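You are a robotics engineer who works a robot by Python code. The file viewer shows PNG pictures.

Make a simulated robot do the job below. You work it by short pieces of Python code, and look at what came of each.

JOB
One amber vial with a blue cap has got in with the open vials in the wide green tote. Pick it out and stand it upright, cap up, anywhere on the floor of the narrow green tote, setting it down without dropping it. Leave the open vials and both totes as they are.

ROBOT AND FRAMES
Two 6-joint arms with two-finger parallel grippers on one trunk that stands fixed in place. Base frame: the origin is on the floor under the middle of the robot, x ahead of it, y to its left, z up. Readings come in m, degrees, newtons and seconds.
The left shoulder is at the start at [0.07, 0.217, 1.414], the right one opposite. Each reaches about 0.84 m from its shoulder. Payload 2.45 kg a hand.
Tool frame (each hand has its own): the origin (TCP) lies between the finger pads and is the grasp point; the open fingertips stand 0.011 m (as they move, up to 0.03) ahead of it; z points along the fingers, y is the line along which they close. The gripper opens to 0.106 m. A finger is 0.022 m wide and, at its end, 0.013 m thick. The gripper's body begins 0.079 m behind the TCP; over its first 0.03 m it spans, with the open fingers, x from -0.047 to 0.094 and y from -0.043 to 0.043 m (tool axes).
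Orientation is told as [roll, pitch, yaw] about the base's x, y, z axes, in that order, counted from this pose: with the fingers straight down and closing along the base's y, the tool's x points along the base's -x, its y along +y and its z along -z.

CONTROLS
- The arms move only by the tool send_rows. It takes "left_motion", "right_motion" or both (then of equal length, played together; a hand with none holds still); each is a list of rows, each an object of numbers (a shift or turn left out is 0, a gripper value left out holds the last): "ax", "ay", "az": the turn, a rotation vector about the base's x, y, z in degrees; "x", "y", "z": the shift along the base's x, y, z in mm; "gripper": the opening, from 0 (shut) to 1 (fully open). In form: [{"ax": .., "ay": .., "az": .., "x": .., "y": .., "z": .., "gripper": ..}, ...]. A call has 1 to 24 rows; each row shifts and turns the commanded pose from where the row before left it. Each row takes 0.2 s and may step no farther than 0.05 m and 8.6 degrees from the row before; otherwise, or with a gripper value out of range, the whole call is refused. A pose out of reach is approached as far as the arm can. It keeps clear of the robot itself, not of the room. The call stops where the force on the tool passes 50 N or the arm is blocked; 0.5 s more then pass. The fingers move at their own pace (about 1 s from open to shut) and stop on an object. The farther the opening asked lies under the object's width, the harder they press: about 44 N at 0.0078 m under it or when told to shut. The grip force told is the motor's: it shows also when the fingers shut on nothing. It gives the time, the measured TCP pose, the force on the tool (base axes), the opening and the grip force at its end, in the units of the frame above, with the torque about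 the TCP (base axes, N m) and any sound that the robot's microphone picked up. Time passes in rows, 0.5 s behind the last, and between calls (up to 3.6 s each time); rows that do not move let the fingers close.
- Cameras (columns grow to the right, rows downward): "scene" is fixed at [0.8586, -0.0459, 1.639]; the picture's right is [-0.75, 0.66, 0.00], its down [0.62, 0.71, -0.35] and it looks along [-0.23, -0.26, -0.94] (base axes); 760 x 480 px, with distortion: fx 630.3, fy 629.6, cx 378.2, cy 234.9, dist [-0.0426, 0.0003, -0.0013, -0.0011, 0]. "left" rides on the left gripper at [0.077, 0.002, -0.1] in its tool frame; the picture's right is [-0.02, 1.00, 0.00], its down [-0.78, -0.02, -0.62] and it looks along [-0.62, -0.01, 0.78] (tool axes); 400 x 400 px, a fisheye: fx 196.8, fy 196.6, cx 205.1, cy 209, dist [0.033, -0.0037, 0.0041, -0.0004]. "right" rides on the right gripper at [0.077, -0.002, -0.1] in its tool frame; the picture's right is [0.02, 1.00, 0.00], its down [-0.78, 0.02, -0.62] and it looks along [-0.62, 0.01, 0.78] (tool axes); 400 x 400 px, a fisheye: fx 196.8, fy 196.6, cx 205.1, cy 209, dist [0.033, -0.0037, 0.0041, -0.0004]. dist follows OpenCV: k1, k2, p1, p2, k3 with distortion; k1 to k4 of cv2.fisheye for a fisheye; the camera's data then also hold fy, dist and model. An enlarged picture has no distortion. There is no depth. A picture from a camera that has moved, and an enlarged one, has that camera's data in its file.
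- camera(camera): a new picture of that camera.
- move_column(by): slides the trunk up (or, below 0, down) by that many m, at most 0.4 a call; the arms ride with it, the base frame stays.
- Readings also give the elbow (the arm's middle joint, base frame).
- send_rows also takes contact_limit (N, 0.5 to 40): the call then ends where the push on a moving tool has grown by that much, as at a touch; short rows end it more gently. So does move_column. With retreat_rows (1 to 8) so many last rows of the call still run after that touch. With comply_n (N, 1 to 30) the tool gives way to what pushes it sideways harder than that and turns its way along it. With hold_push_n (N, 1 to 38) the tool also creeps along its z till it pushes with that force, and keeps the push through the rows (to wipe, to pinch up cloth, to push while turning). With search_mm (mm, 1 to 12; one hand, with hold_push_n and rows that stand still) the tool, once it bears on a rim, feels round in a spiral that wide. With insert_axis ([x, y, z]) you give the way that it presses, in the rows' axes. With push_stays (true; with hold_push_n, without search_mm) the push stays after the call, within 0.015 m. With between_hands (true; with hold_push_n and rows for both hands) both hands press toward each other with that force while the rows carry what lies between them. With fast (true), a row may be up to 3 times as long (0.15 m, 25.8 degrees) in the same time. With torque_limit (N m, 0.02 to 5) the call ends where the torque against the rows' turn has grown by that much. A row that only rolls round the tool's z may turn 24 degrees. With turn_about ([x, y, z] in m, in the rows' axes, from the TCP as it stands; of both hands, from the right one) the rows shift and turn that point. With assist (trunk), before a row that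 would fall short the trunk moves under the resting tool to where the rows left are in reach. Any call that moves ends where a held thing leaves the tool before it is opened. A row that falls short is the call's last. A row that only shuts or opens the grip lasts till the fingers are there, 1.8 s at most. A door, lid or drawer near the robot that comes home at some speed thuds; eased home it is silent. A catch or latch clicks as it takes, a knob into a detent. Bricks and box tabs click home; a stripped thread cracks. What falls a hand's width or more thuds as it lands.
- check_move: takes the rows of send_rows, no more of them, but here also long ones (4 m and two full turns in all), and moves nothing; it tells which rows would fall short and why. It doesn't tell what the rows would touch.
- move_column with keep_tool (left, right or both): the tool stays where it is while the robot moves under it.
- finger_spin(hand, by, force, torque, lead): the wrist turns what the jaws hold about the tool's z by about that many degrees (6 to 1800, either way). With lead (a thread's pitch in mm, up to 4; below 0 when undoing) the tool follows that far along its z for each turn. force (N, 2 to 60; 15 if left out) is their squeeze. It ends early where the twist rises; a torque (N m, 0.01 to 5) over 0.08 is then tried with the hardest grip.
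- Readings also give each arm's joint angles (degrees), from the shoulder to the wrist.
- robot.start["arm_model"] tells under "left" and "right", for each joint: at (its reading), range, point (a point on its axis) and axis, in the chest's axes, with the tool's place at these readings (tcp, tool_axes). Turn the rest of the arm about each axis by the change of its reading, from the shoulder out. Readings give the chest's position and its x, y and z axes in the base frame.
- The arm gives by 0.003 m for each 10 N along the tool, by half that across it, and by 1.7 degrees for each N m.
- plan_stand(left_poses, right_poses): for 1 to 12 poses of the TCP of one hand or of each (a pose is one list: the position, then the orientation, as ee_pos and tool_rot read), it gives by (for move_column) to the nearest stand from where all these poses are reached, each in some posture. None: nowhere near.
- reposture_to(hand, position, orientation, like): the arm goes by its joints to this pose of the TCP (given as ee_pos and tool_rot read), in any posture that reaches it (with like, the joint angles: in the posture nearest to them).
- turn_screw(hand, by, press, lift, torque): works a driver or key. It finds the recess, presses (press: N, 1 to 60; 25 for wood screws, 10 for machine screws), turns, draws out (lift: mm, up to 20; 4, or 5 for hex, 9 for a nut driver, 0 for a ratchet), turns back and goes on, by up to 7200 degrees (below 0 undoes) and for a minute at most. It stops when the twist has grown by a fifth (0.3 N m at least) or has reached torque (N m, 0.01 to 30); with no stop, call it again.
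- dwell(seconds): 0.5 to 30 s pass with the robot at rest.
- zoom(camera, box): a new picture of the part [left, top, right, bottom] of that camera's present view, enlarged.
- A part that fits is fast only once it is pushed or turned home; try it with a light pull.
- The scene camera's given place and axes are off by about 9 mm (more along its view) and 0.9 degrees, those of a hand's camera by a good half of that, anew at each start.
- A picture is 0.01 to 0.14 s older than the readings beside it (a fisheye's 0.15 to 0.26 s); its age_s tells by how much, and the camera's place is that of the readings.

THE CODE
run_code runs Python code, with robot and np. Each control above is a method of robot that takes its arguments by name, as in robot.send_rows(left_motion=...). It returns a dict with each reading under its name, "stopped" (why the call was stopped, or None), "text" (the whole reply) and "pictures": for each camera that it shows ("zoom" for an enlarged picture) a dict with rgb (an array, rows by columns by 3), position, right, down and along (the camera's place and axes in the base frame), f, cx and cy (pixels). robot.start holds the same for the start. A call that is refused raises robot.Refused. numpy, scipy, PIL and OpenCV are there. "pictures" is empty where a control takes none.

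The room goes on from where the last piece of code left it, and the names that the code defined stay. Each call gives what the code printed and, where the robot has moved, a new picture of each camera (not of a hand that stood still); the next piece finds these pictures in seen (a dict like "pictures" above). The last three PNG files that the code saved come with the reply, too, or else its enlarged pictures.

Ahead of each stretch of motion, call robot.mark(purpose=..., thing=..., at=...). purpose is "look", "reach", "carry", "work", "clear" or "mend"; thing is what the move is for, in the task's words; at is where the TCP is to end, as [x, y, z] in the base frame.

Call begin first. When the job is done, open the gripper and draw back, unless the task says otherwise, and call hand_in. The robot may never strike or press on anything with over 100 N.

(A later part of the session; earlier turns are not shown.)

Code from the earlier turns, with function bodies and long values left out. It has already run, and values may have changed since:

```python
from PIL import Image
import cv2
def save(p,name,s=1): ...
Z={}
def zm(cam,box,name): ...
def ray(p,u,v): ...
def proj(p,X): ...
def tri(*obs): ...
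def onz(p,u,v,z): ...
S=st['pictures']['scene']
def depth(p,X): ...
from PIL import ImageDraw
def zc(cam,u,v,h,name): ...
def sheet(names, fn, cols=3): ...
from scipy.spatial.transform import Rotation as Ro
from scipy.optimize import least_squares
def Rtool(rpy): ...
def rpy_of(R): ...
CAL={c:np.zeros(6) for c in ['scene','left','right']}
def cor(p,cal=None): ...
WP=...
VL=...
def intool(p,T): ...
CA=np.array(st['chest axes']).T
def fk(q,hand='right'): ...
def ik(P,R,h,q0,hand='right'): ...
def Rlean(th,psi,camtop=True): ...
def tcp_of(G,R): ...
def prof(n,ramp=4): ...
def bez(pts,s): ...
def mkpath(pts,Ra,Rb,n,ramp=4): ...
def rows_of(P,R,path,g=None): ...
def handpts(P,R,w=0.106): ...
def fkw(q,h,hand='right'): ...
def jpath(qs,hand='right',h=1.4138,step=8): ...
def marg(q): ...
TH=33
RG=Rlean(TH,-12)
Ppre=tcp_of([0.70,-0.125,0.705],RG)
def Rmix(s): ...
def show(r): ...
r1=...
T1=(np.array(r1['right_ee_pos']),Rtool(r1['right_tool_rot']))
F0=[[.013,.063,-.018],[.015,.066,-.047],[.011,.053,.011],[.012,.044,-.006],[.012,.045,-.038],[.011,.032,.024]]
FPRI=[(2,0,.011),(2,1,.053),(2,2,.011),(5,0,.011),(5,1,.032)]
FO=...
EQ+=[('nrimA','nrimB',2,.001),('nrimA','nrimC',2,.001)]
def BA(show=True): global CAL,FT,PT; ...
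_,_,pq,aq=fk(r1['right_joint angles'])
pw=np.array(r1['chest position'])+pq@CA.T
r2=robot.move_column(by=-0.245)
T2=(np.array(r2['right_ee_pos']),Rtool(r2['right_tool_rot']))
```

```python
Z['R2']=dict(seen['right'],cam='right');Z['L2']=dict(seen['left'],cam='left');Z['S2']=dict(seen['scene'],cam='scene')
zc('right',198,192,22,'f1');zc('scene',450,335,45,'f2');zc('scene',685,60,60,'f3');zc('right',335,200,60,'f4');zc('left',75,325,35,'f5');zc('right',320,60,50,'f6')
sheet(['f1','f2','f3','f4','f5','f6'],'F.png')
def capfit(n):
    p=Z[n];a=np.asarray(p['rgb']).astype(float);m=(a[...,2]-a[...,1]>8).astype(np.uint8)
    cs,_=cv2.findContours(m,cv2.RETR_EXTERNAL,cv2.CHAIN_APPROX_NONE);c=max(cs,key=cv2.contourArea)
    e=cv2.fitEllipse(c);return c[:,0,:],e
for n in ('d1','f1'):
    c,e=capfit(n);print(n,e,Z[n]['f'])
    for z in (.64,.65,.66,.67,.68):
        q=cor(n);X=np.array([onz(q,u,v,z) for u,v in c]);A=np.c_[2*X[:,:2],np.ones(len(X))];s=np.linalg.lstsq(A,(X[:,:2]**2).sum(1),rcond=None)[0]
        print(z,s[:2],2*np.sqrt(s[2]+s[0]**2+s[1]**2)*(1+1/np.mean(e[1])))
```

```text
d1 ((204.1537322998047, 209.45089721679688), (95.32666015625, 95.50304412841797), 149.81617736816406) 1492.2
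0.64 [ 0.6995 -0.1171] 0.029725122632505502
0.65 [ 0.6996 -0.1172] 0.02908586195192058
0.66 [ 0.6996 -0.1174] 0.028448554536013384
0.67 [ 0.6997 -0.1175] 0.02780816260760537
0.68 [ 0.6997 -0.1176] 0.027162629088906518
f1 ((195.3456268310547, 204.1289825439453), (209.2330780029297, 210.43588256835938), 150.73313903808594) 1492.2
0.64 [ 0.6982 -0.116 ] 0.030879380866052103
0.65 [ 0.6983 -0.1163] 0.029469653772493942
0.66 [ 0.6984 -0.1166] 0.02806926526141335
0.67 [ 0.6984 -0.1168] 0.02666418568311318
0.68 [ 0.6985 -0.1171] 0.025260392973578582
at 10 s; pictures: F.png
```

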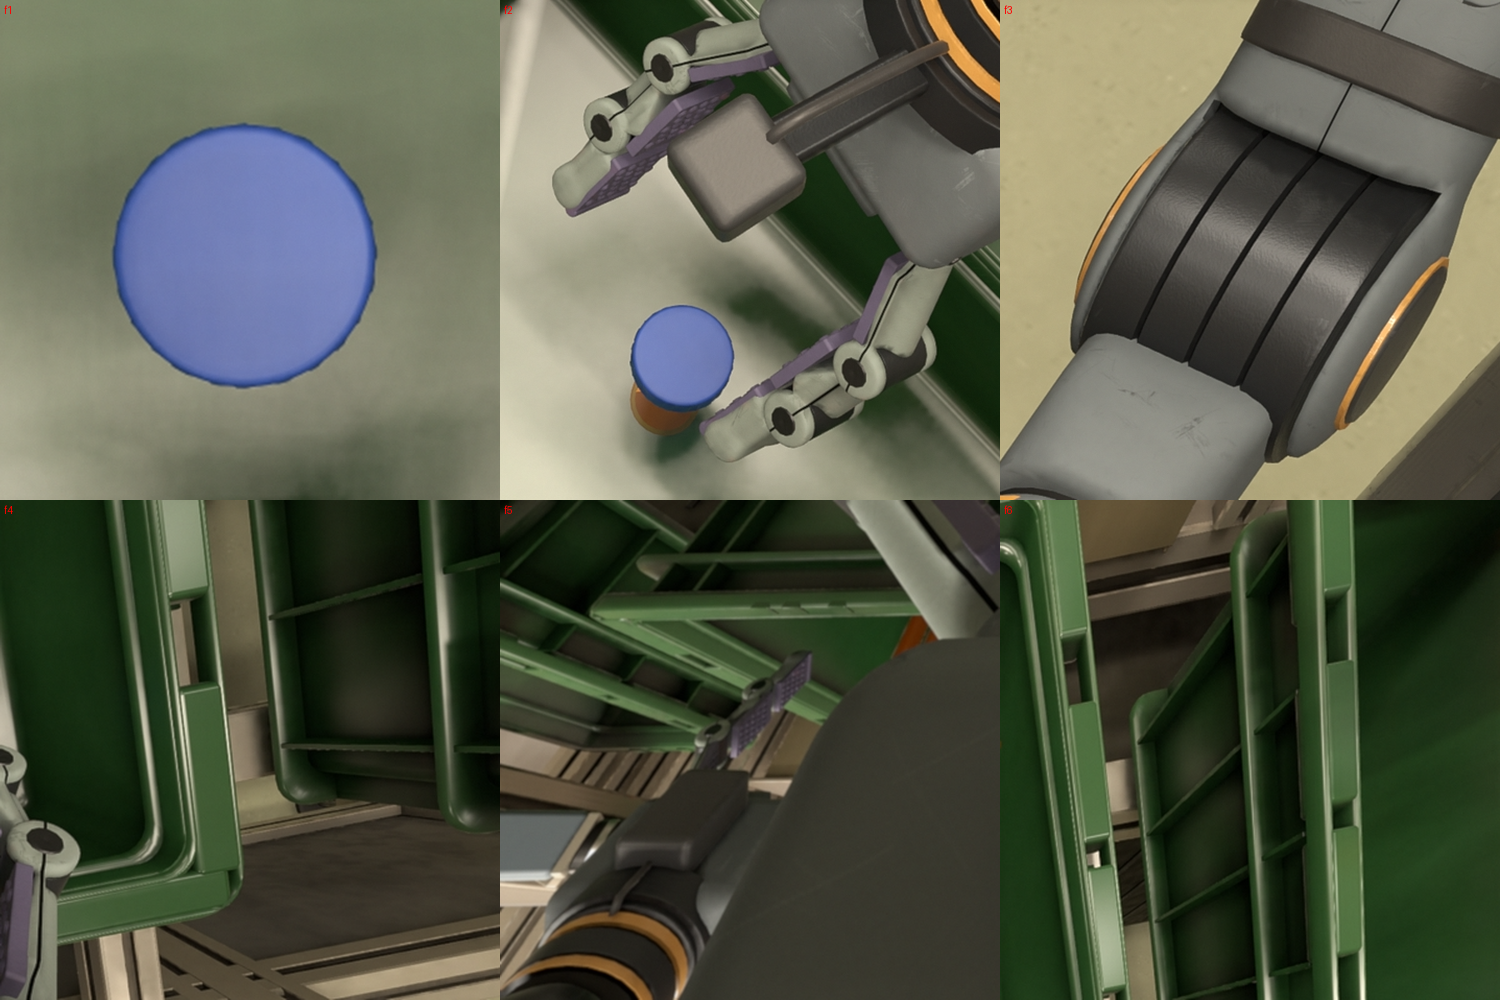

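```python
FO+=[('f2_t',601,126,T2,3,1,1),('f2_t',661,67,T2,4,1,1),('f2_t',573,217,T2,5,1,1),('f2_t',783,421,T2,3,1,-1),('f2_t',853,372,T2,4,1,-1),('f2_t',700,428,T2,5,1,-1),('f5_t',809,654,T2,5,-1,1)]
WP['cap'].append(('f1_t',244.6,255.5))
WP['slotW'].append(('f4_t',195,640))
WP['wrim']=[('c6_t',1267,610),('f4_t',201,871)]
BA()
CH=np.array(r2['chest position']);CA=np.array(r2['chest axes']).T
_,_,pq,aq=fk(r2['right_joint angles']);pw=CH+pq@CA.T;ax=CA@aq[3]
print('model tcp',CH+CA@fk(r2['right_joint angles'])[0],'elbow',pw[3])
im=Image.open('F.png');d=ImageDraw.Draw(im)
for s,col in ((.052,'red'),(-.052,'red')):
    u=np.cross(ax,[0,0,1]);u/=np.linalg.norm(u);w=np.cross(ax,u)
    d.line([tuple(proj(cor('f3_t'),pw[3]+s*ax+.028*(np.cos(t)*u+np.sin(t)*w))) for t in np.linspace(0,6.3,40)],fill=col)
im=im.crop((1000,0,1500,500))
out=Image.new('RGB',(1500,1000));out.paste(im,(1000,500))
for i,n in enumerate(['rp','lp','sp','d4','d6']):
    p=cor(n);a=Image.fromarray(np.asarray(p['rgb']).astype(np.uint8));s=500/a.height;a=a.resize((int(a.width*s),500),Image.LANCZOS);d=ImageDraw.Draw(a)
    for xy,col in (((0.334,-0.350),'red'),(PT['postF'][:2],'blue'),(PT['postB'][:2],'cyan')):
        d.line([tuple((proj(p,[*xy,z])+.5)*s) for z in (0.52,0.75)],fill=col)
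    out.paste(a.crop((0,0,500,500)),(500*(i%3),500*(i//3)))
out.save('ov.png')
```

```text
scene [-2.5  6.9  3.6] [-0.01 -0.76  1.22]
left [ 0.1  0.5 -5.7] [-0.06  0.61  0.27]
right [ -1.8  -0.1 -12.1] [-0.17  0.11  0.13]
[[ 0.0137  0.065  -0.0232]
 [ 0.0136  0.0657 -0.0549]
 [ 0.0111  0.0534  0.0089]
 [ 0.0138  0.0443 -0.007 ]
 [ 0.0137  0.0452 -0.0386]
 [ 0.0128  0.0322  0.0226]]
cap [ 0.6993 -0.1169  0.6567] [0.7 0.5 2.6]
bot [ 0.6994 -0.1169  0.5737] [0.8 0.6 3.2]
led [ 0.1454 -0.1175  0.2493] [1.2 1.  3.5]
sc1 [ 0.1407 -0.176   0.2491] [1.3 1.  3.6]
sc3 [ 0.1919 -0.146   0.2491] [1.2 1.  3.6]
brk [0.6016 0.1871 0.5279] [1.  1.5 4.3]
bolt [ 0.9185 -0.5037  0.7967] [1.3 1.8 2.2]
bolt2 [ 0.9188 -0.6627  0.7961] [1.3 2.3 2.3]
slotA [ 0.7041 -0.3934  0.6954] [0.9 1.4 2.1]
slotB [ 0.7036 -0.558   0.6958] [1.1 1.7 2.2]
slotC [ 0.794  -0.3916  0.6953] [1.  1.3 2.2]
slotD [ 0.7936 -0.5574  0.6954] [1.2 1.8 2.3]
slotW [ 0.7092 -0.2584  0.6926] [0.7 1.  1.9]
postF [ 0.3895 -0.3789  0.5081] [1.7 1.7 3.8]
postB [ 0.4309 -0.379   0.5081] [1.5 1.7 3.8]
doorB [ 0.3366 -0.3485  0.5286] [2.3 2.  4.9]
doorB2 [ 0.3398 -0.3865  0.5189] [2.2 2.  4.6]
railE [ 0.4296 -0.3421  0.5211] [1.  1.1 1.9]
railE2 [ 0.4305 -0.2999  0.5207] [0.8 0.9 1.9]
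hinge [ 0.3416 -0.39    0.7263] [3.5 2.5 5.2]
nfloor [ 0.6357 -0.5373  0.5811] [1.6 3.7 6.6]
nrimA [ 0.6219 -0.3992  0.6968] [1.2 1.8 3.5]
nrimB [ 0.6219 -0.551   0.6968] [1.2 2.4 3.5]
nrimC [ 0.6885 -0.3982  0.697 ] [1.  1.8 3.6]
cablebend [ 0.791  -0.4672  0.7722] [1.  2.1 3.2]
plate [ 0.8422 -0.4634  0.7844] [1.5 2.7 4. ]
wrim [ 0.6255 -0.2506  0.6933] [1.1 1.2 2.4]
[(5, 'f5_t', 1.7), ('slotA', 'ln', 1.5), ('slotD', 'ln', 1.7), ('railE', 'sp', 1.5), ('railE', 'lp', 2.0), ('plate', 'd3_t', 3.6)] 50.66149149837943
model tcp [ 0.6868 -0.1219  0.723 ] elbow [ 0.2536 -0.1464  0.945 ]
at 10 s; pictures: ov.png
```

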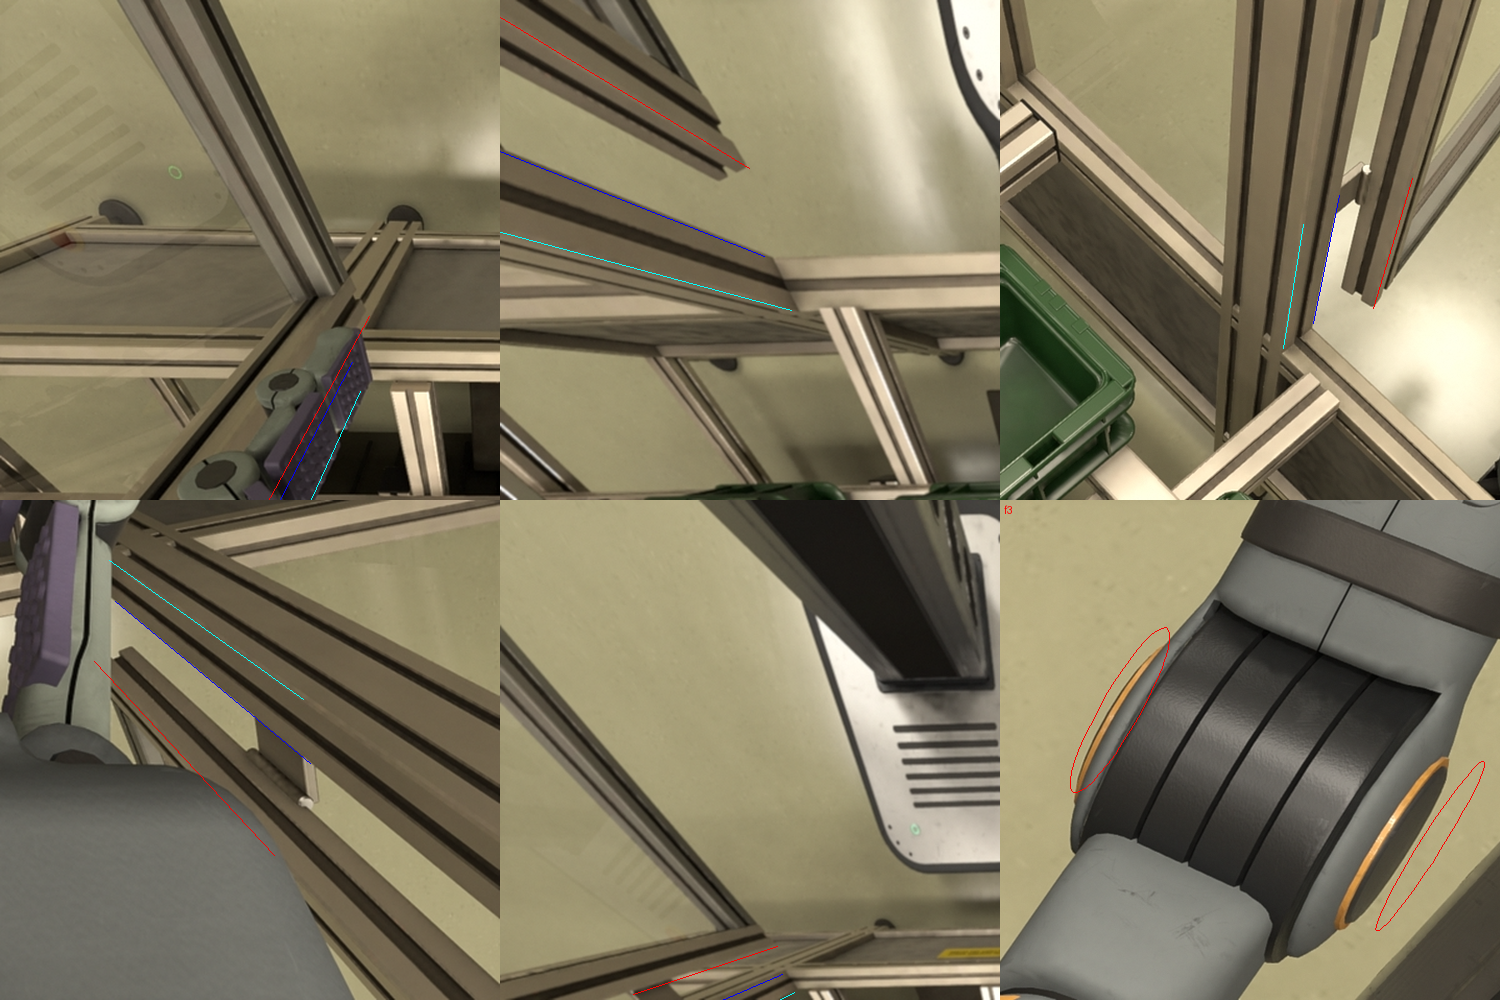

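```python
GZ=0.018
G=np.array([0.6987,-0.1166,0.650]);PG=tcp_of(G,RG)
path=mkpath([T2[0],[PG[0],PG[1],PG[2]+0.03],PG],T2[1],RG,6,2)
rows=rows_of(*T2,path,g=np.linspace(0.59,0.5,6))+[dict(gripper=0.5),dict(gripper=0.225),dict(gripper=0.225)]
t=robot.check_move(right_motion=rows)['text'];print(t,PG)
if 'short' not in t:
    robot.mark(purpose='reach',thing='amber vial with a blue cap',at=[float(v) for v in PG])
    r3=robot.send_rows(right_motion=rows);print(r3['text'])
    T3=(np.array(r3['right_ee_pos']),Rtool(r3['right_tool_rot']))
    zc('right',203,195,45,'g1');zc('scene',440,352,30,'g2');sheet(['g1','g2'],'G.png',2)
```

```text
every row is in reach [ 0.6891 -0.1146  0.6651]
t: 13.3
left_ee_pos: [0.2773, 0.2188, 0.7371]
left_tool_rot: [0.0, 0.1, 0.0]
left_wrist_force: [-0.4, 0.2, -0.3]
left_mean force: [0.04, -0.09, 0.05]
left_wrist_torque: [-0.01, 0.02, -0.03]
left_gripper_width: 0.1062
left_gripper_force: 0.0
left_joint angles: [-27.5, 1.2, 0.0, 133.8, 1.1, -106.3, 0.9]
left_elbow: [-0.0426, 0.2211, 0.8927]
right_ee_pos: [0.6896, -0.1139, 0.665]
right_tool_rot: [0.0, 32.8, 167.9]
right_wrist_force: [-0.7, -0.4, -0.6]
right_mean force: [-0.1, 0.1, -0.2]
right_wrist_torque: [-0.02, 0.0, 0.01]
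right_gripper_width: 0.0279
right_gripper_force: 17.0
right_joint angles: [39.3, -12.6, 0.0, 34.0, -27.6, -44.8, -147.9]
right_elbow: [0.2765, -0.1493, 0.9636]
right joints allow a turn about the tool's z of: [320.0, -20.0]
trunk travel left (down, up): [-0.642, 0.298]
chest position: [0.0026, 0.0012, 1.1697]
chest axes: [[1.0, 0.0, -0.0023], [0.0, 1.0, -0.0004], [0.0023, 0.0004, 1.0]]
at 13 s; pictures: scene, right, G.png
```

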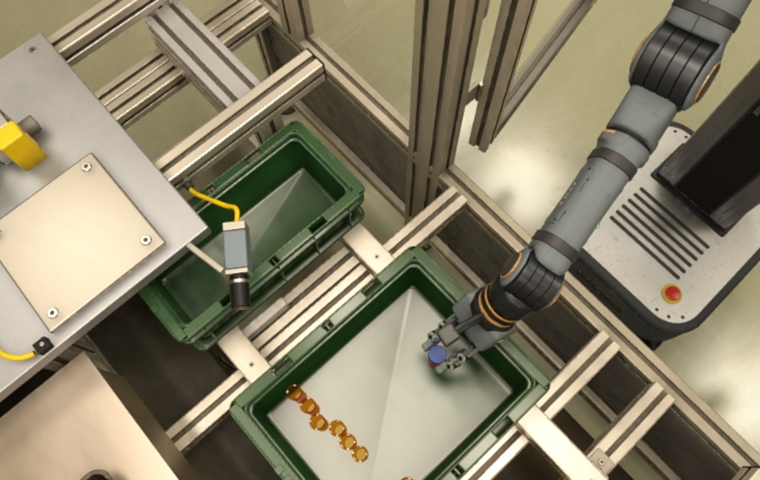

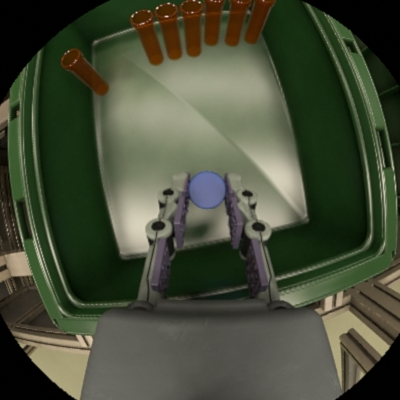

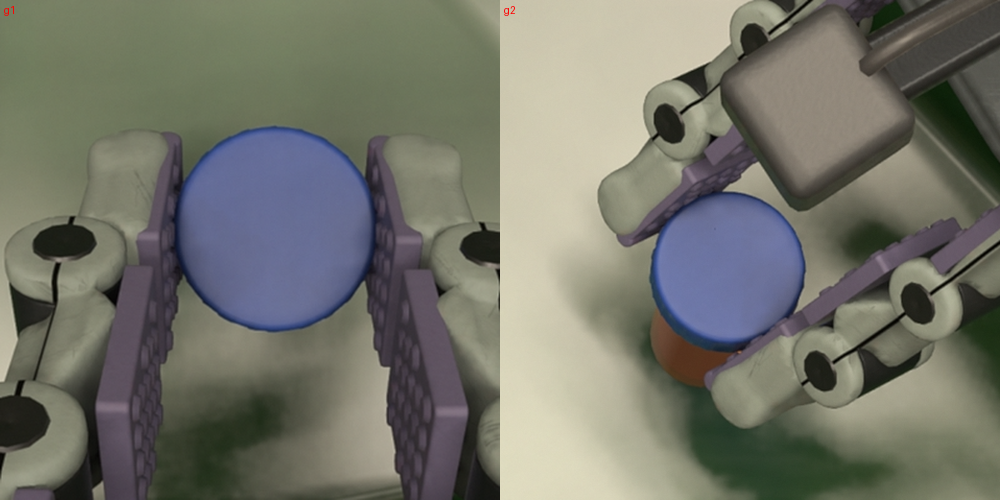

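```python
Gin=T3[1].T@(G-T3[0]);print('G in tool',Gin)
GN=np.array([0.694,-0.468,0.805]);PSN=-70
ctrl=[G,[0.70,-0.117,0.74],[0.705,-0.13,0.85],[0.70,-0.22,0.82],[0.695,-0.33,0.81],GN]
gp=[p for p,_ in mkpath(ctrl,RG,RG,20,4)]
def carry(gp):
    out=[]
    for g in gp:
        s=np.clip((G[1]-g[1])/(G[1]-GN[1]),0,1);R=Rlean(TH,-12+(PSN+12)*s);out.append((tcp_of(g,R),R))
    return out
path=carry(gp)
def segd(p,a,b):
    t=np.clip((p-a)@(b-a)/((b-a)@(b-a)),0,1);return np.linalg.norm(p-a-t*(b-a))
q=r3['right_joint angles']
for g,(p,R) in zip(gp,path):
    q,e,pts=ik(p,R,CH[2],q);xy=pts[:,:2]
    dd=min(segd(np.array([.334,-.35]),xy[1],xy[3]),segd(np.array([.334,-.35]),xy[3],xy[5]))
    print(g.round(3),'bottom',round(g[2]-.077,3),q.round(0),round(e,1),'m',round(marg(q),1),'stile',round(dd-.05,3),'post',round(segd(np.array([.431,-.379]),xy[3],xy[5])-.042,3))
rows=rows_of(*T3,path);print(robot.check_move(right_motion=rows)['text'])
# clearance of fingers at rim height in the final pose
RN=Rlean(TH,PSN);PN=tcp_of([GN[0],GN[1],0.652],RN)
for w in (0.029,0.044):
    k=w/2+0.021
    F=np.array([[sx*.014,sy*k,z] for sx in(-1,1) for sy in(-1,1) for z in np.linspace(.03,-.05,41)])@RN.T+PN
    F=F[F[:,2]<0.699];print(w,F.min(0),F.max(0))
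print(handpts(PN,RN,.03)[12:].round(3))
```

```text
G in tool [-0.0002  0.0007  0.0177]
[ 0.699 -0.117  0.657] bottom 0.58 [  39.  -13.    0.   36.  -27.  -46. -149.] 0.0 m 2.6 stile 0.157 post 0.213
[ 0.699 -0.117  0.671] bottom 0.594 [  37.  -13.    0.   41.  -26.  -49. -151.] 0.0 m 1.8 stile 0.16 post 0.215
[ 0.699 -0.118  0.691] bottom 0.614 [  36.  -13.    0.   47.  -25.  -53. -153.] 0.0 m 0.8 stile 0.163 post 0.217
[ 0.7   -0.122  0.718] bottom 0.641 [  34.  -14.    0.   54.  -24.  -59. -155.] 0.0 m 0.1 stile 0.165 post 0.217
[ 0.701 -0.129  0.745] bottom 0.668 [  34.  -14.    0.   59.  -24.  -63. -156.] 0.0 m -0.2 stile 0.166 post 0.216
[ 0.701 -0.14   0.77 ] bottom 0.693 [  34.  -14.    0.   63.  -24.  -68. -156.] 0.0 m 0.3 stile 0.163 post 0.212
[ 0.701 -0.158  0.79 ] bottom 0.713 [  35.  -12.    0.   66.  -24.  -72. -155.] 0.0 m 1.5 stile 0.156 post 0.203
[ 0.701 -0.182  0.804] bottom 0.727 [  36.  -11.    0.   68.  -24.  -75. -153.] 0.0 m 3.5 stile 0.146 post 0.191
[ 0.7   -0.208  0.812] bottom 0.735 [  37.   -8.    0.   69.  -23.  -77. -150.] 0.0 m 6.0 stile 0.133 post 0.176
[ 0.699 -0.235  0.815] bottom 0.738 [  37.   -6.    0.   68.  -23.  -78. -147.] 0.0 m 8.7 stile 0.119 post 0.161
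[ 0.699 -0.263  0.816] bottom 0.739 [  38.   -4.    0.   67.  -23.  -79. -143.] 0.0 m 11.5 stile 0.105 post 0.145
[ 0.698 -0.29   0.815] bottom 0.738 [  39.   -1.    0.   65.  -22.  -79. -140.] 0.0 m 14.3 stile 0.091 post 0.129
[ 0.697 -0.317  0.814] bottom 0.737 [  41.    1.    0.   63.  -22.  -79. -136.] 0.0 m 17.2 stile 0.077 post 0.113
[ 0.696 -0.345  0.812] bottom 0.735 [  43.    4.    0.   59.  -21.  -79. -133.] 0.0 m 20.1 stile 0.064 post 0.097
[ 0.695 -0.372  0.81 ] bottom 0.733 [  45.    6.    0.   55.  -21.  -79. -129.] 0.0 m 23.0 stile 0.051 post 0.081
[ 0.695 -0.399  0.808] bottom 0.731 [  48.    8.    0.   50.  -21.  -78. -125.] 0.0 m 25.7 stile 0.04 post 0.067
[ 0.694 -0.427  0.807] bottom 0.73 [  51.   10.    0.   42.  -21.  -76. -122.] 0.0 m 28.4 stile 0.03 post 0.053
[ 0.694 -0.447  0.806] bottom 0.729 [  55.   11.    0.   35.  -22.  -74. -119.] 0.0 m 30.5 stile 0.023 post 0.043
[ 0.694 -0.461  0.805] bottom 0.728 [  59.   12.    0.   28.  -23.  -71. -116.] 0.0 m 32.1 stile 0.02 post 0.038
[ 0.694 -0.468  0.805] bottom 0.728 [  61.   13.    0.   23.  -24.  -69. -115.] 0.0 m 33.0 stile 0.019 post 0.035
every row is in reach
0.029 [ 0.6447 -0.4973  0.6343] [ 0.7336 -0.4121  0.6982]
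0.044 [ 0.6377 -0.4999  0.6343] [ 0.7407 -0.4095  0.6982]
[[ 0.68  -0.371  0.713]
 [ 0.673 -0.351  0.746]
 [ 0.643 -0.385  0.713]
 [ 0.635 -0.365  0.746]
 [ 0.722 -0.487  0.793]
 [ 0.715 -0.467  0.826]
 [ 0.685 -0.501  0.793]
 [ 0.677 -0.48   0.826]
 [ 0.709 -0.384  0.72 ]
 [ 0.628 -0.413  0.72 ]
 [ 0.724 -0.423  0.747]
 [ 0.643 -0.453  0.747]]
at 13 s; pictures: scene
```

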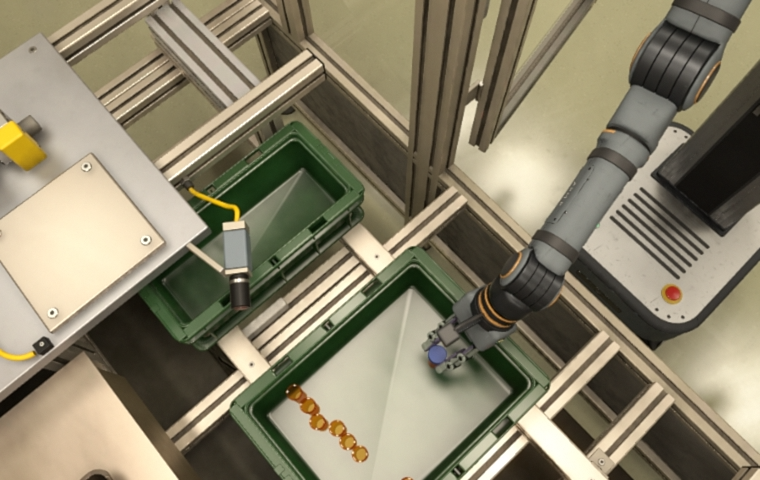

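```python
ctrl=[G,[0.702,-0.120,0.74],[0.71,-0.145,0.85],[0.70,-0.22,0.82],[0.695,-0.33,0.81],GN]
gp=[p for p,_ in mkpath(ctrl,RG,RG,22,5)];path=carry(gp)
rows=rows_of(*T3,path);t=robot.check_move(right_motion=rows)['text'];print(t)
assert all(g[2]-.077>.72 for g in gp if g[1]<-0.21)
if 'short' not in t:
    robot.mark(purpose='carry',thing='amber vial with a blue cap',at=[float(v) for v in PN])
    r4=robot.send_rows(right_motion=rows);print(r4['text'])
    T4=(np.array(r4['right_ee_pos']),Rtool(r4['right_tool_rot']))
    u,v=proj(cor('S'),GN)
    zc('right',203,195,45,'h1');zc('scene',u,v+15,45,'h2');zc('right',203,195,110,'h3');sheet(['h1','h2','h3'],'H.png',3)
```

```text
every row is in reach
t: 18.9
left_ee_pos: [0.2788, 0.2179, 0.7374]
left_tool_rot: [0.1, 0.1, 0.0]
left_wrist_force: [-0.2, 0.0, 1.1]
left_wrist_torque: [-0.01, 0.01, -0.01]
left_gripper_width: 0.1062
left_gripper_force: 0.0
left_joint angles: [-27.5, 1.2, 0.0, 133.8, 1.1, -106.3, 0.9]
left_elbow: [-0.0426, 0.2211, 0.8927]
right_ee_pos: [0.6901, -0.4583, 0.8192]
right_tool_rot: [0.0, 32.9, 109.8]
right_wrist_force: [0.6, 0.5, 0.5]
right_wrist_torque: [0.01, 0.0, 0.02]
right_gripper_width: 0.0279
right_gripper_force: 17.1
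right_joint angles: [59.0, 12.7, 0.0, 28.3, -22.9, -71.9, -115.7]
right_elbow: [0.3345, -0.2817, 1.0473]
right joints allow a turn about the tool's z of: [280.0, -50.0]
trunk travel left (down, up): [-0.642, 0.298]
chest position: [0.0034, -0.0004, 1.1693]
chest axes: [[1.0, 0.0, -0.0026], [0.0, 1.0, 0.0005], [0.0026, -0.0005, 1.0]]
at 19 s; pictures: scene, right, H.png
```

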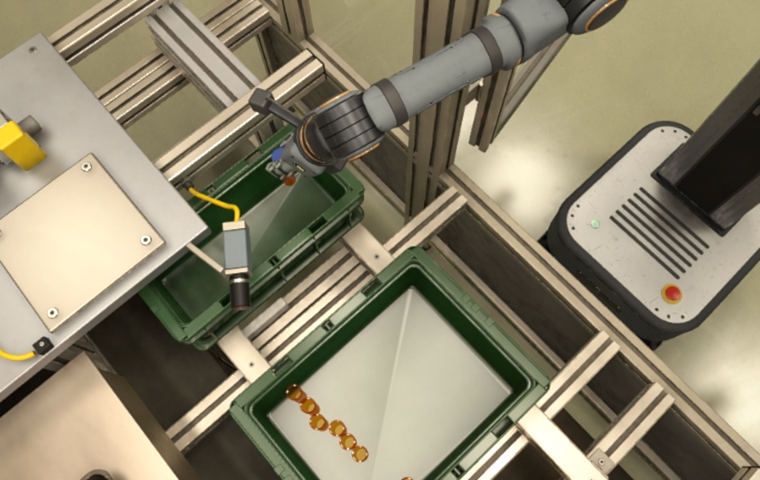

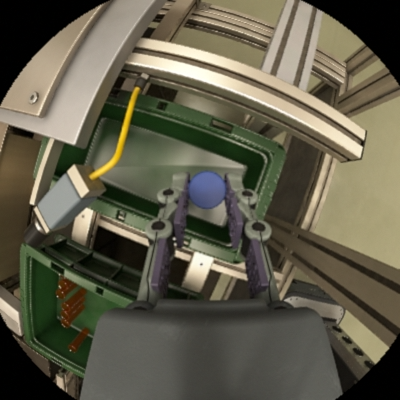

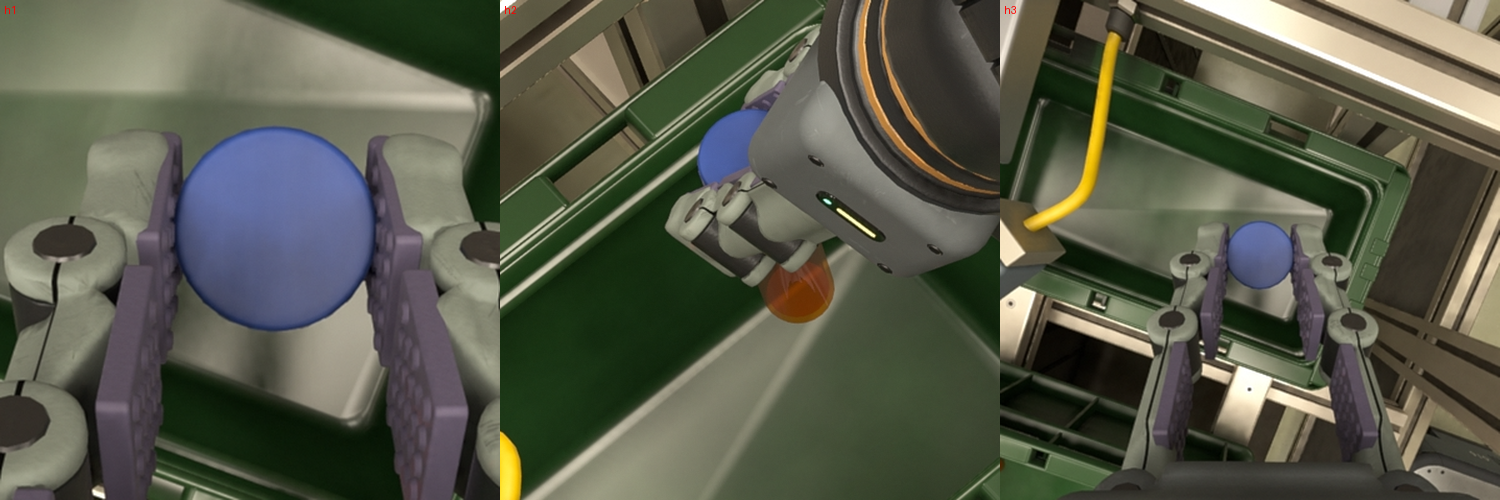

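```python
def held(T,X): return T[0]+T[1]@(T3[1].T@(np.array(X)-T3[0]))
capG=tri((cor('g1_t'),275,229),(cor('g2_t'),729,266))[0];print('cap in grip',capG)
botG=onz(cor('g2_t'),697,340,capG[2]-.083);print('bottom in grip',botG)
c=held(T4,capG);b=held(T4,botG)
print('now',c,b,'bottom seen',onz(cor('h2_t'),797,290,b[2]))
h3=cor('h3_t')
for n,a in (('slotC',(1100,300)),('slotD',(1169,85)),('slotB',(1286,130)),('rimA',(1318,369)),('rimB',(1385,176))): print(n,onz(h3,*a,.695))
for k,a in (('slotC',(1100,300)),('slotD',(1169,85)),('slotB',(1286,130))): print(k,tri((h3,*a),*[(cor(o[0]),o[1],o[2]) for o in WP[k]]))
print('floor corner',tri((cor('h1_t'),483,97),*[(cor(o[0]),o[1],o[2]) for o in WP['nfloor']]),onz(cor('h1_t'),357,425,.574))
zc('scene',540,60,70,'i1');zc('right',310,270,70,'i2');sheet(['i1','i2'],'I.png',2)
```

```text
cap in grip [ 0.7005 -0.117   0.6599]
bottom in grip [ 0.7017 -0.117   0.5769]
now [ 0.6932 -0.4692  0.8141] [ 0.6939 -0.4704  0.7311] bottom seen [ 0.6949 -0.4674  0.7311]
slotC [ 0.7932 -0.3937  0.695 ]
slotD [ 0.7958 -0.5583  0.695 ]
slotB [ 0.7064 -0.5596  0.695 ]
rimA [ 0.6181 -0.4017  0.695 ]
rimB [ 0.6262 -0.5555  0.695 ]
slotC (array([ 0.7941, -0.3928,  0.6938]), [0.0007, 0.0008, 0.0006, 0.0004])
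slotD (array([ 0.7938, -0.5576,  0.6963]), [0.0014, 0.0009, 0.0016])
slotB (array([ 0.7046, -0.5584,  0.6961]), [0.002, 0.0018, 0.0003, 0.0003])
floor corner (array([ 0.6354, -0.5388,  0.579 ]), [0.0004, 0.0005, 0.0004]) [ 0.6339 -0.4115  0.574 ]
at 19 s; pictures: I.png
```

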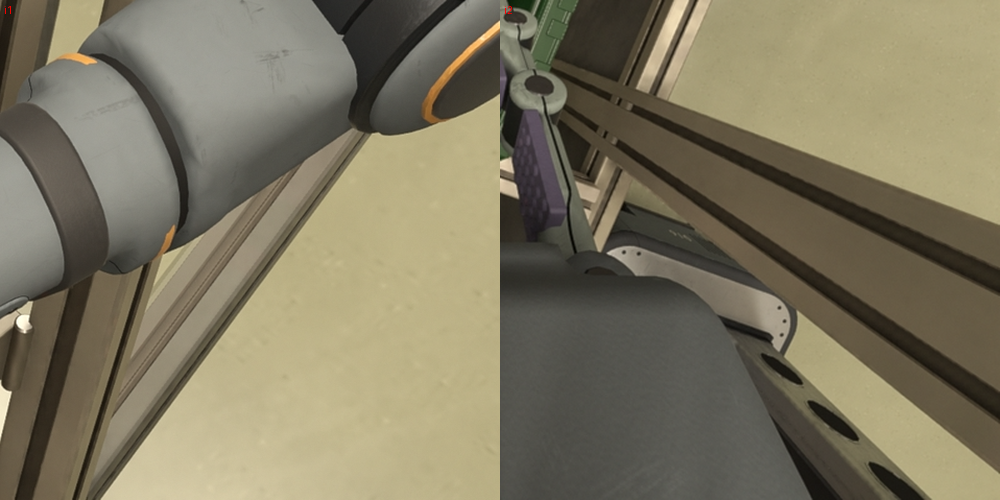

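```python
robot.mark(purpose='carry',thing='amber vial with a blue cap',at=[float(v) for v in PN])
r5=robot.move_column(by=-0.144);print(r5['text'])
T5=(np.array(r5['right_ee_pos']),Rtool(r5['right_tool_rot']))
rows=[dict(z=-1.5)]*3+[dict(z=-1.0)]*14
print(robot.check_move(right_motion=rows)['text'])
zc('right',203,195,45,'j1');zc('scene',305,185,45,'j2');zc('right',203,215,110,'j3');sheet(['j1','j2','j3'],'J.png',3)
```

```text
t: 21.1
left_ee_pos: [0.2777, 0.2193, 0.5937]
left_tool_rot: [0.1, 0.1, 0.0]
left_wrist_force: [-0.3, 0.1, -1.0]
left_wrist_torque: [-0.02, 0.01, 0.02]
left_gripper_width: 0.1062
left_gripper_force: 0.0
left_joint angles: [-27.5, 1.8, 0.0, 134.0, 1.6, -106.4, 1.2]
left_elbow: [-0.0419, 0.2273, 0.7475]
right_ee_pos: [0.69, -0.4587, 0.6758]
right_tool_rot: [0.1, 32.9, 109.8]
right_wrist_force: [0.1, -0.2, -0.3]
right_wrist_torque: [-0.03, -0.03, -0.02]
right_gripper_width: 0.0279
right_gripper_force: 16.8
right_joint angles: [58.5, 12.7, 0.0, 29.2, -22.7, -72.4, -115.9]
right_elbow: [0.3336, -0.2819, 0.8982]
trunk travel left (down, up): [-0.498, 0.442]
chest position: [0.0023, 0.0001, 1.0243]
chest axes: [[1.0, 0.0, -0.0024], [0.0, 1.0, 0.0004], [0.0024, -0.0004, 1.0]]
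every row is in reach
at 21 s; pictures: scene, right, left, J.png
```

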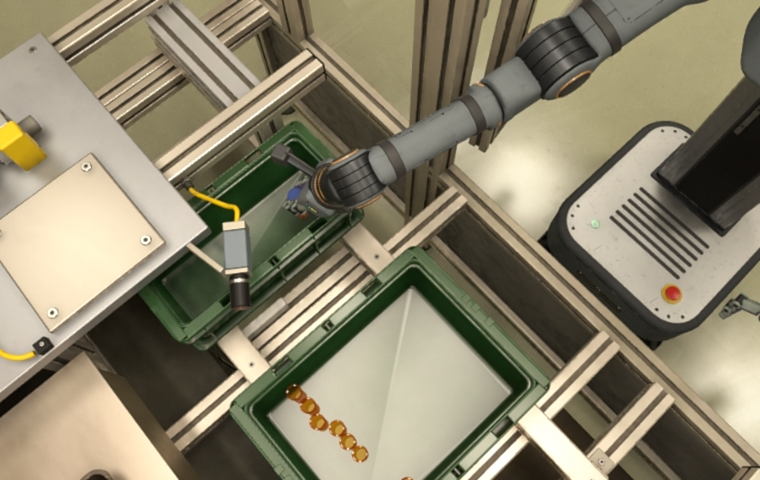

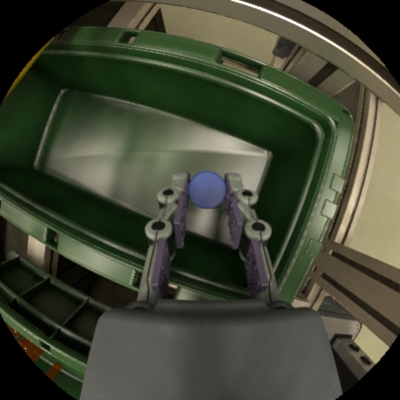

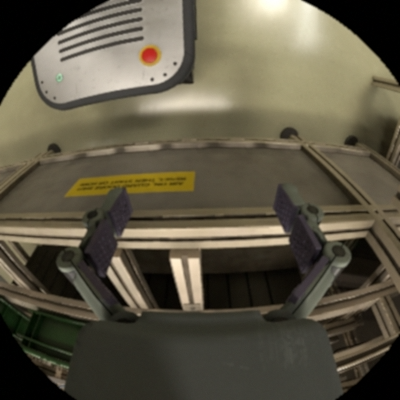

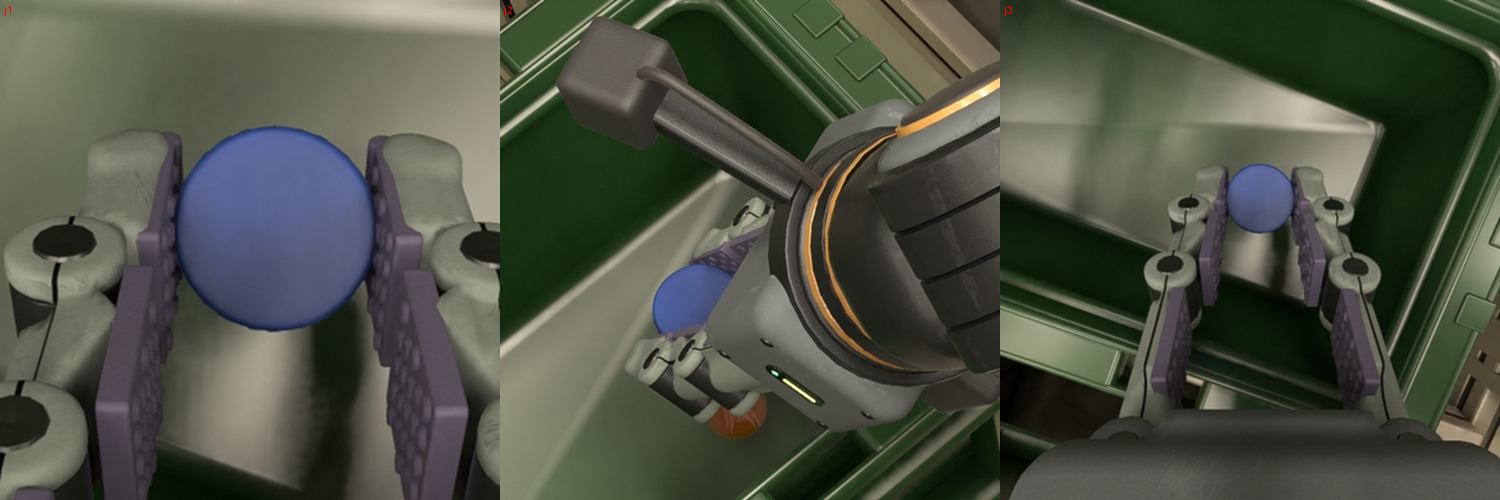

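```python
rows=[dict(z=-1.5)]*3+[dict(z=-0.8)]*14
r6=robot.send_rows(right_motion=rows,contact_limit=2.5);print(r6['text'])
T6=(np.array(r6['right_ee_pos']),Rtool(r6['right_tool_rot']))
zc('right',203,195,45,'k1');zc('scene',305,185,45,'k2');zc('right',203,215,110,'k3');sheet(['k1','k2','k3'],'K.png',3)
```

```text
t: 24.7
left_ee_pos: [0.278, 0.219, 0.5908]
left_tool_rot: [0.1, 0.1, 0.0]
left_wrist_force: [-0.3, 0.0, -0.4]
left_wrist_torque: [-0.01, -0.01, -0.02]
left_gripper_width: 0.1062
left_gripper_force: 0.0
left_joint angles: [-27.5, 1.7, 0.0, 133.8, 1.6, -106.4, 1.3]
left_elbow: [-0.0419, 0.2273, 0.7475]
right_ee_pos: [0.6893, -0.4587, 0.6627]
right_tool_rot: [0.1, 32.9, 109.8]
right_wrist_force: [0.7, 0.6, 2.0]
right_wrist_torque: [0.01, 0.01, -0.02]
right_gripper_width: 0.0279
right_gripper_force: 17.1
right_joint angles: [60.8, 12.4, 0.0, 22.9, -23.8, -68.6, -114.1]
right_elbow: [0.3365, -0.2802, 0.9087]
right joints allow a turn about the tool's z of: [280.0, -50.0]
trunk travel left (down, up): [-0.498, 0.442]
chest position: [0.0022, 0.0002, 1.0243]
chest axes: [[1.0, 0.0, -0.0023], [0.0, 1.0, 0.0003], [0.0023, -0.0003, 1.0]]
stopped in row 16 (right hand): the force on the tool changed by as much as was asked; the commanded pose now lies on the row's line, as far along as the tool got
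at 25 s; pictures: scene, right, K.png
```

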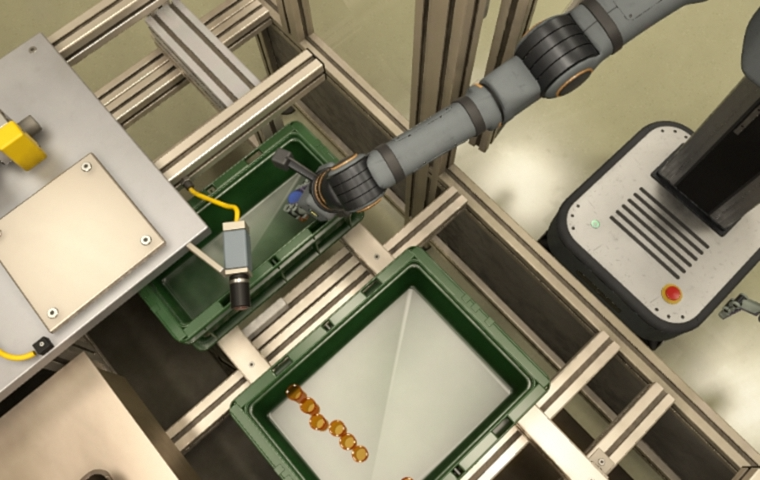

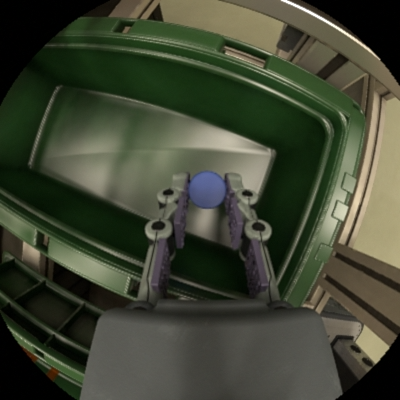

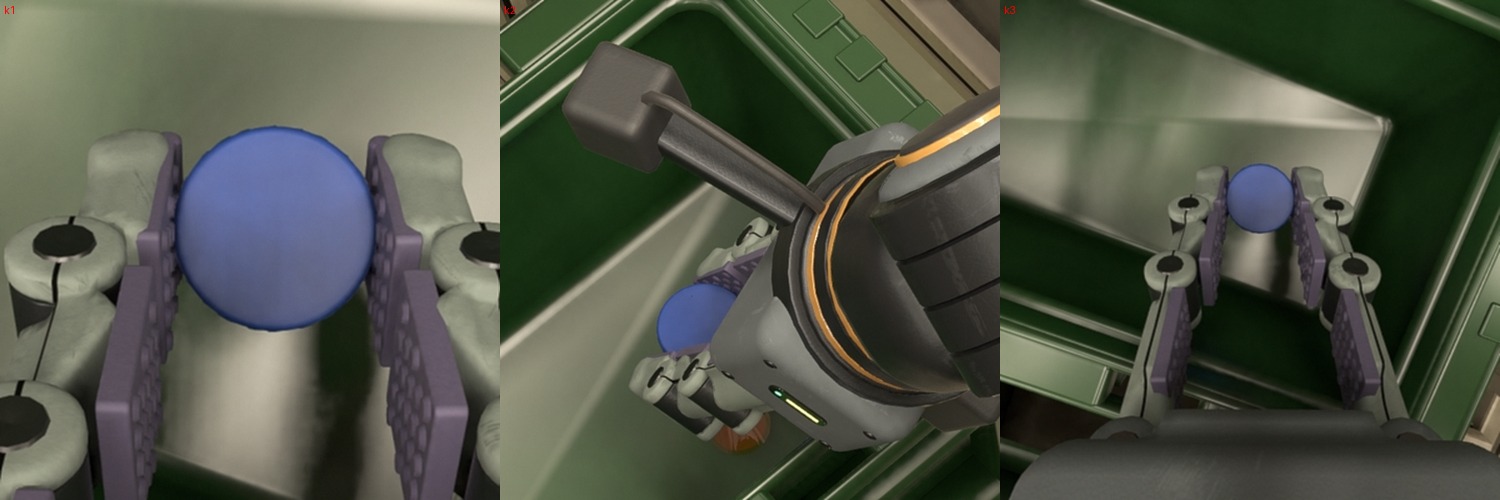

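```python
PE=T6[0]+[-0.015,0.075,0.135]
path=mkpath([T6[0],T6[0]+[-0.005,0.015,0.07],PE],T6[1],T6[1],9,3)
q=r6['right_joint angles']
for p,R in path:
    q,e,pts=ik(p,R,1.0243,q);xy=pts[:,:2]
    dd=min(segd(np.array([.334,-.35]),xy[1],xy[3]),segd(np.array([.334,-.35]),xy[3],xy[5]));print(p.round(3),q.round(0),round(dd-.05,3))
    assert dd-.05>0.012
rows=[dict(gripper=0.30),dict(gripper=0.42),dict(gripper=0.42)]+rows_of(*T6,path)
t=robot.check_move(right_motion=rows)['text'];print(t)
if 'short' not in t:
    robot.mark(purpose='clear',thing='amber vial with a blue cap',at=[float(v) for v in PE])
    r7=robot.send_rows(right_motion=rows);print(r7['text'])
    zc('right',205,150,45,'m1');zc('scene',300,205,30,'m2');zc('scene',350,420,65,'m3');sheet(['m1','m2','m3'],'M.png',3)
```

```text
[ 0.689 -0.457  0.67 ] [  61.   13.    0.   23.  -24.  -69. -114.] 0.02
[ 0.688 -0.453  0.684] [  58.   12.    0.   31.  -23.  -74. -116.] 0.019
[ 0.686 -0.445  0.705] [  56.   12.    0.   38.  -22.  -79. -118.] 0.02
[ 0.684 -0.436  0.725] [  55.   12.    0.   44.  -22.  -84. -119.] 0.023
[ 0.682 -0.425  0.745] [  55.   11.    0.   49.  -23.  -88. -120.] 0.028
[ 0.679 -0.412  0.763] [  54.   10.    0.   53.  -23.  -91. -121.] 0.034
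[ 0.677 -0.398  0.781] [  54.    8.    0.   56.  -25.  -95. -121.] 0.041
[ 0.675 -0.389  0.792] [  55.    7.    0.   58.  -25.  -97. -122.] 0.047
[ 0.674 -0.384  0.798] [  55.    7.    0.   58.  -26.  -98. -122.] 0.049
every row is in reach
t: 28.1
left_ee_pos: [0.278, 0.219, 0.5908]
left_tool_rot: [0.1, 0.1, 0.0]
left_wrist_force: [0.3, -0.3, 0.3]
left_wrist_torque: [0.02, -0.01, 0.01]
left_gripper_width: 0.1062
left_gripper_force: 0.1
left_joint angles: [-27.5, 1.7, 0.0, 133.9, 1.6, -106.3, 1.3]
left_elbow: [-0.0419, 0.2273, 0.7475]
right_ee_pos: [0.6744, -0.3832, 0.7976]
right_tool_rot: [-0.1, 33.2, 109.9]
right_wrist_force: [0.1, -0.2, -0.3]
right_wrist_torque: [0.05, -0.01, 0.0]
right_gripper_width: 0.0442
right_gripper_force: 0.1
right_joint angles: [54.2, 6.5, 0.0, 60.1, -26.4, -98.4, -122.3]
right_elbow: [0.3273, -0.2513, 0.8763]
right joints allow a turn about the tool's z of: [290.0, -50.0]
trunk travel left (down, up): [-0.498, 0.442]
chest position: [0.0024, 0.0002, 1.0243]
chest axes: [[1.0, 0.0, -0.0025], [0.0, 1.0, 0.0003], [0.0025, -0.0003, 1.0]]
at 28 s; pictures: scene, right, M.png
```

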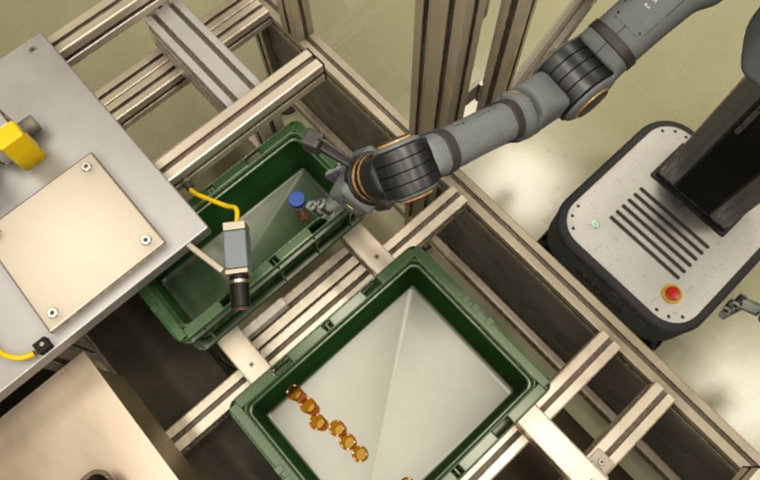

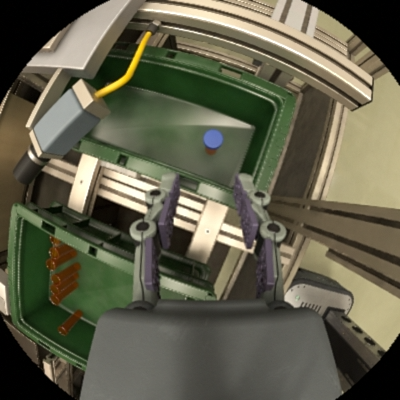

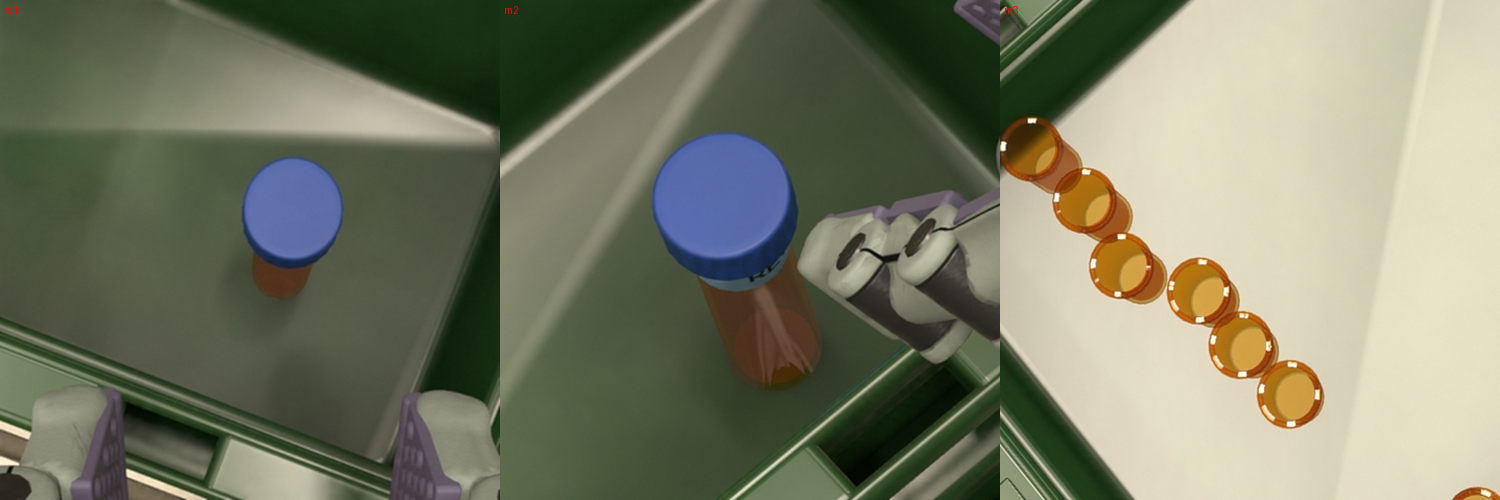

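```python
c=tri((cor('m1_t'),293,208),(cor('m2_t'),724,197));b=tri((cor('m1_t'),280,272),(cor('m2_t'),775,347));print(c,b)
now=robot.camera(camera='scene')['pictures']['scene']
a=np.asarray(S['rgb']).astype(float);n=np.asarray(now['rgb']).astype(float)
Image.fromarray(np.hstack([n,np.clip(np.abs(a-n)*3,0,255)]).astype(np.uint8)).save('diff.png')
```

```text
(array([ 0.6933, -0.4685,  0.6544]), [0.0005, 0.0005]) (array([ 0.6934, -0.468 ,  0.5733]), [0.0001, 0.0001])
at 28 s; pictures: diff.png
```

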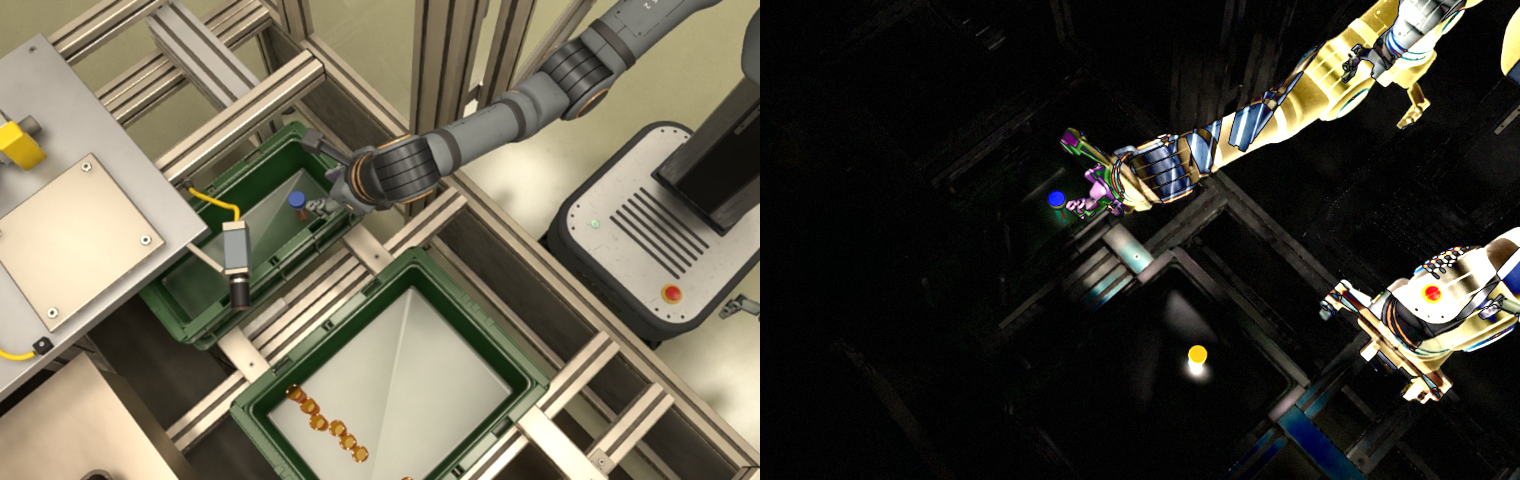

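Request:
hand_in()

```text
Handed in.
```

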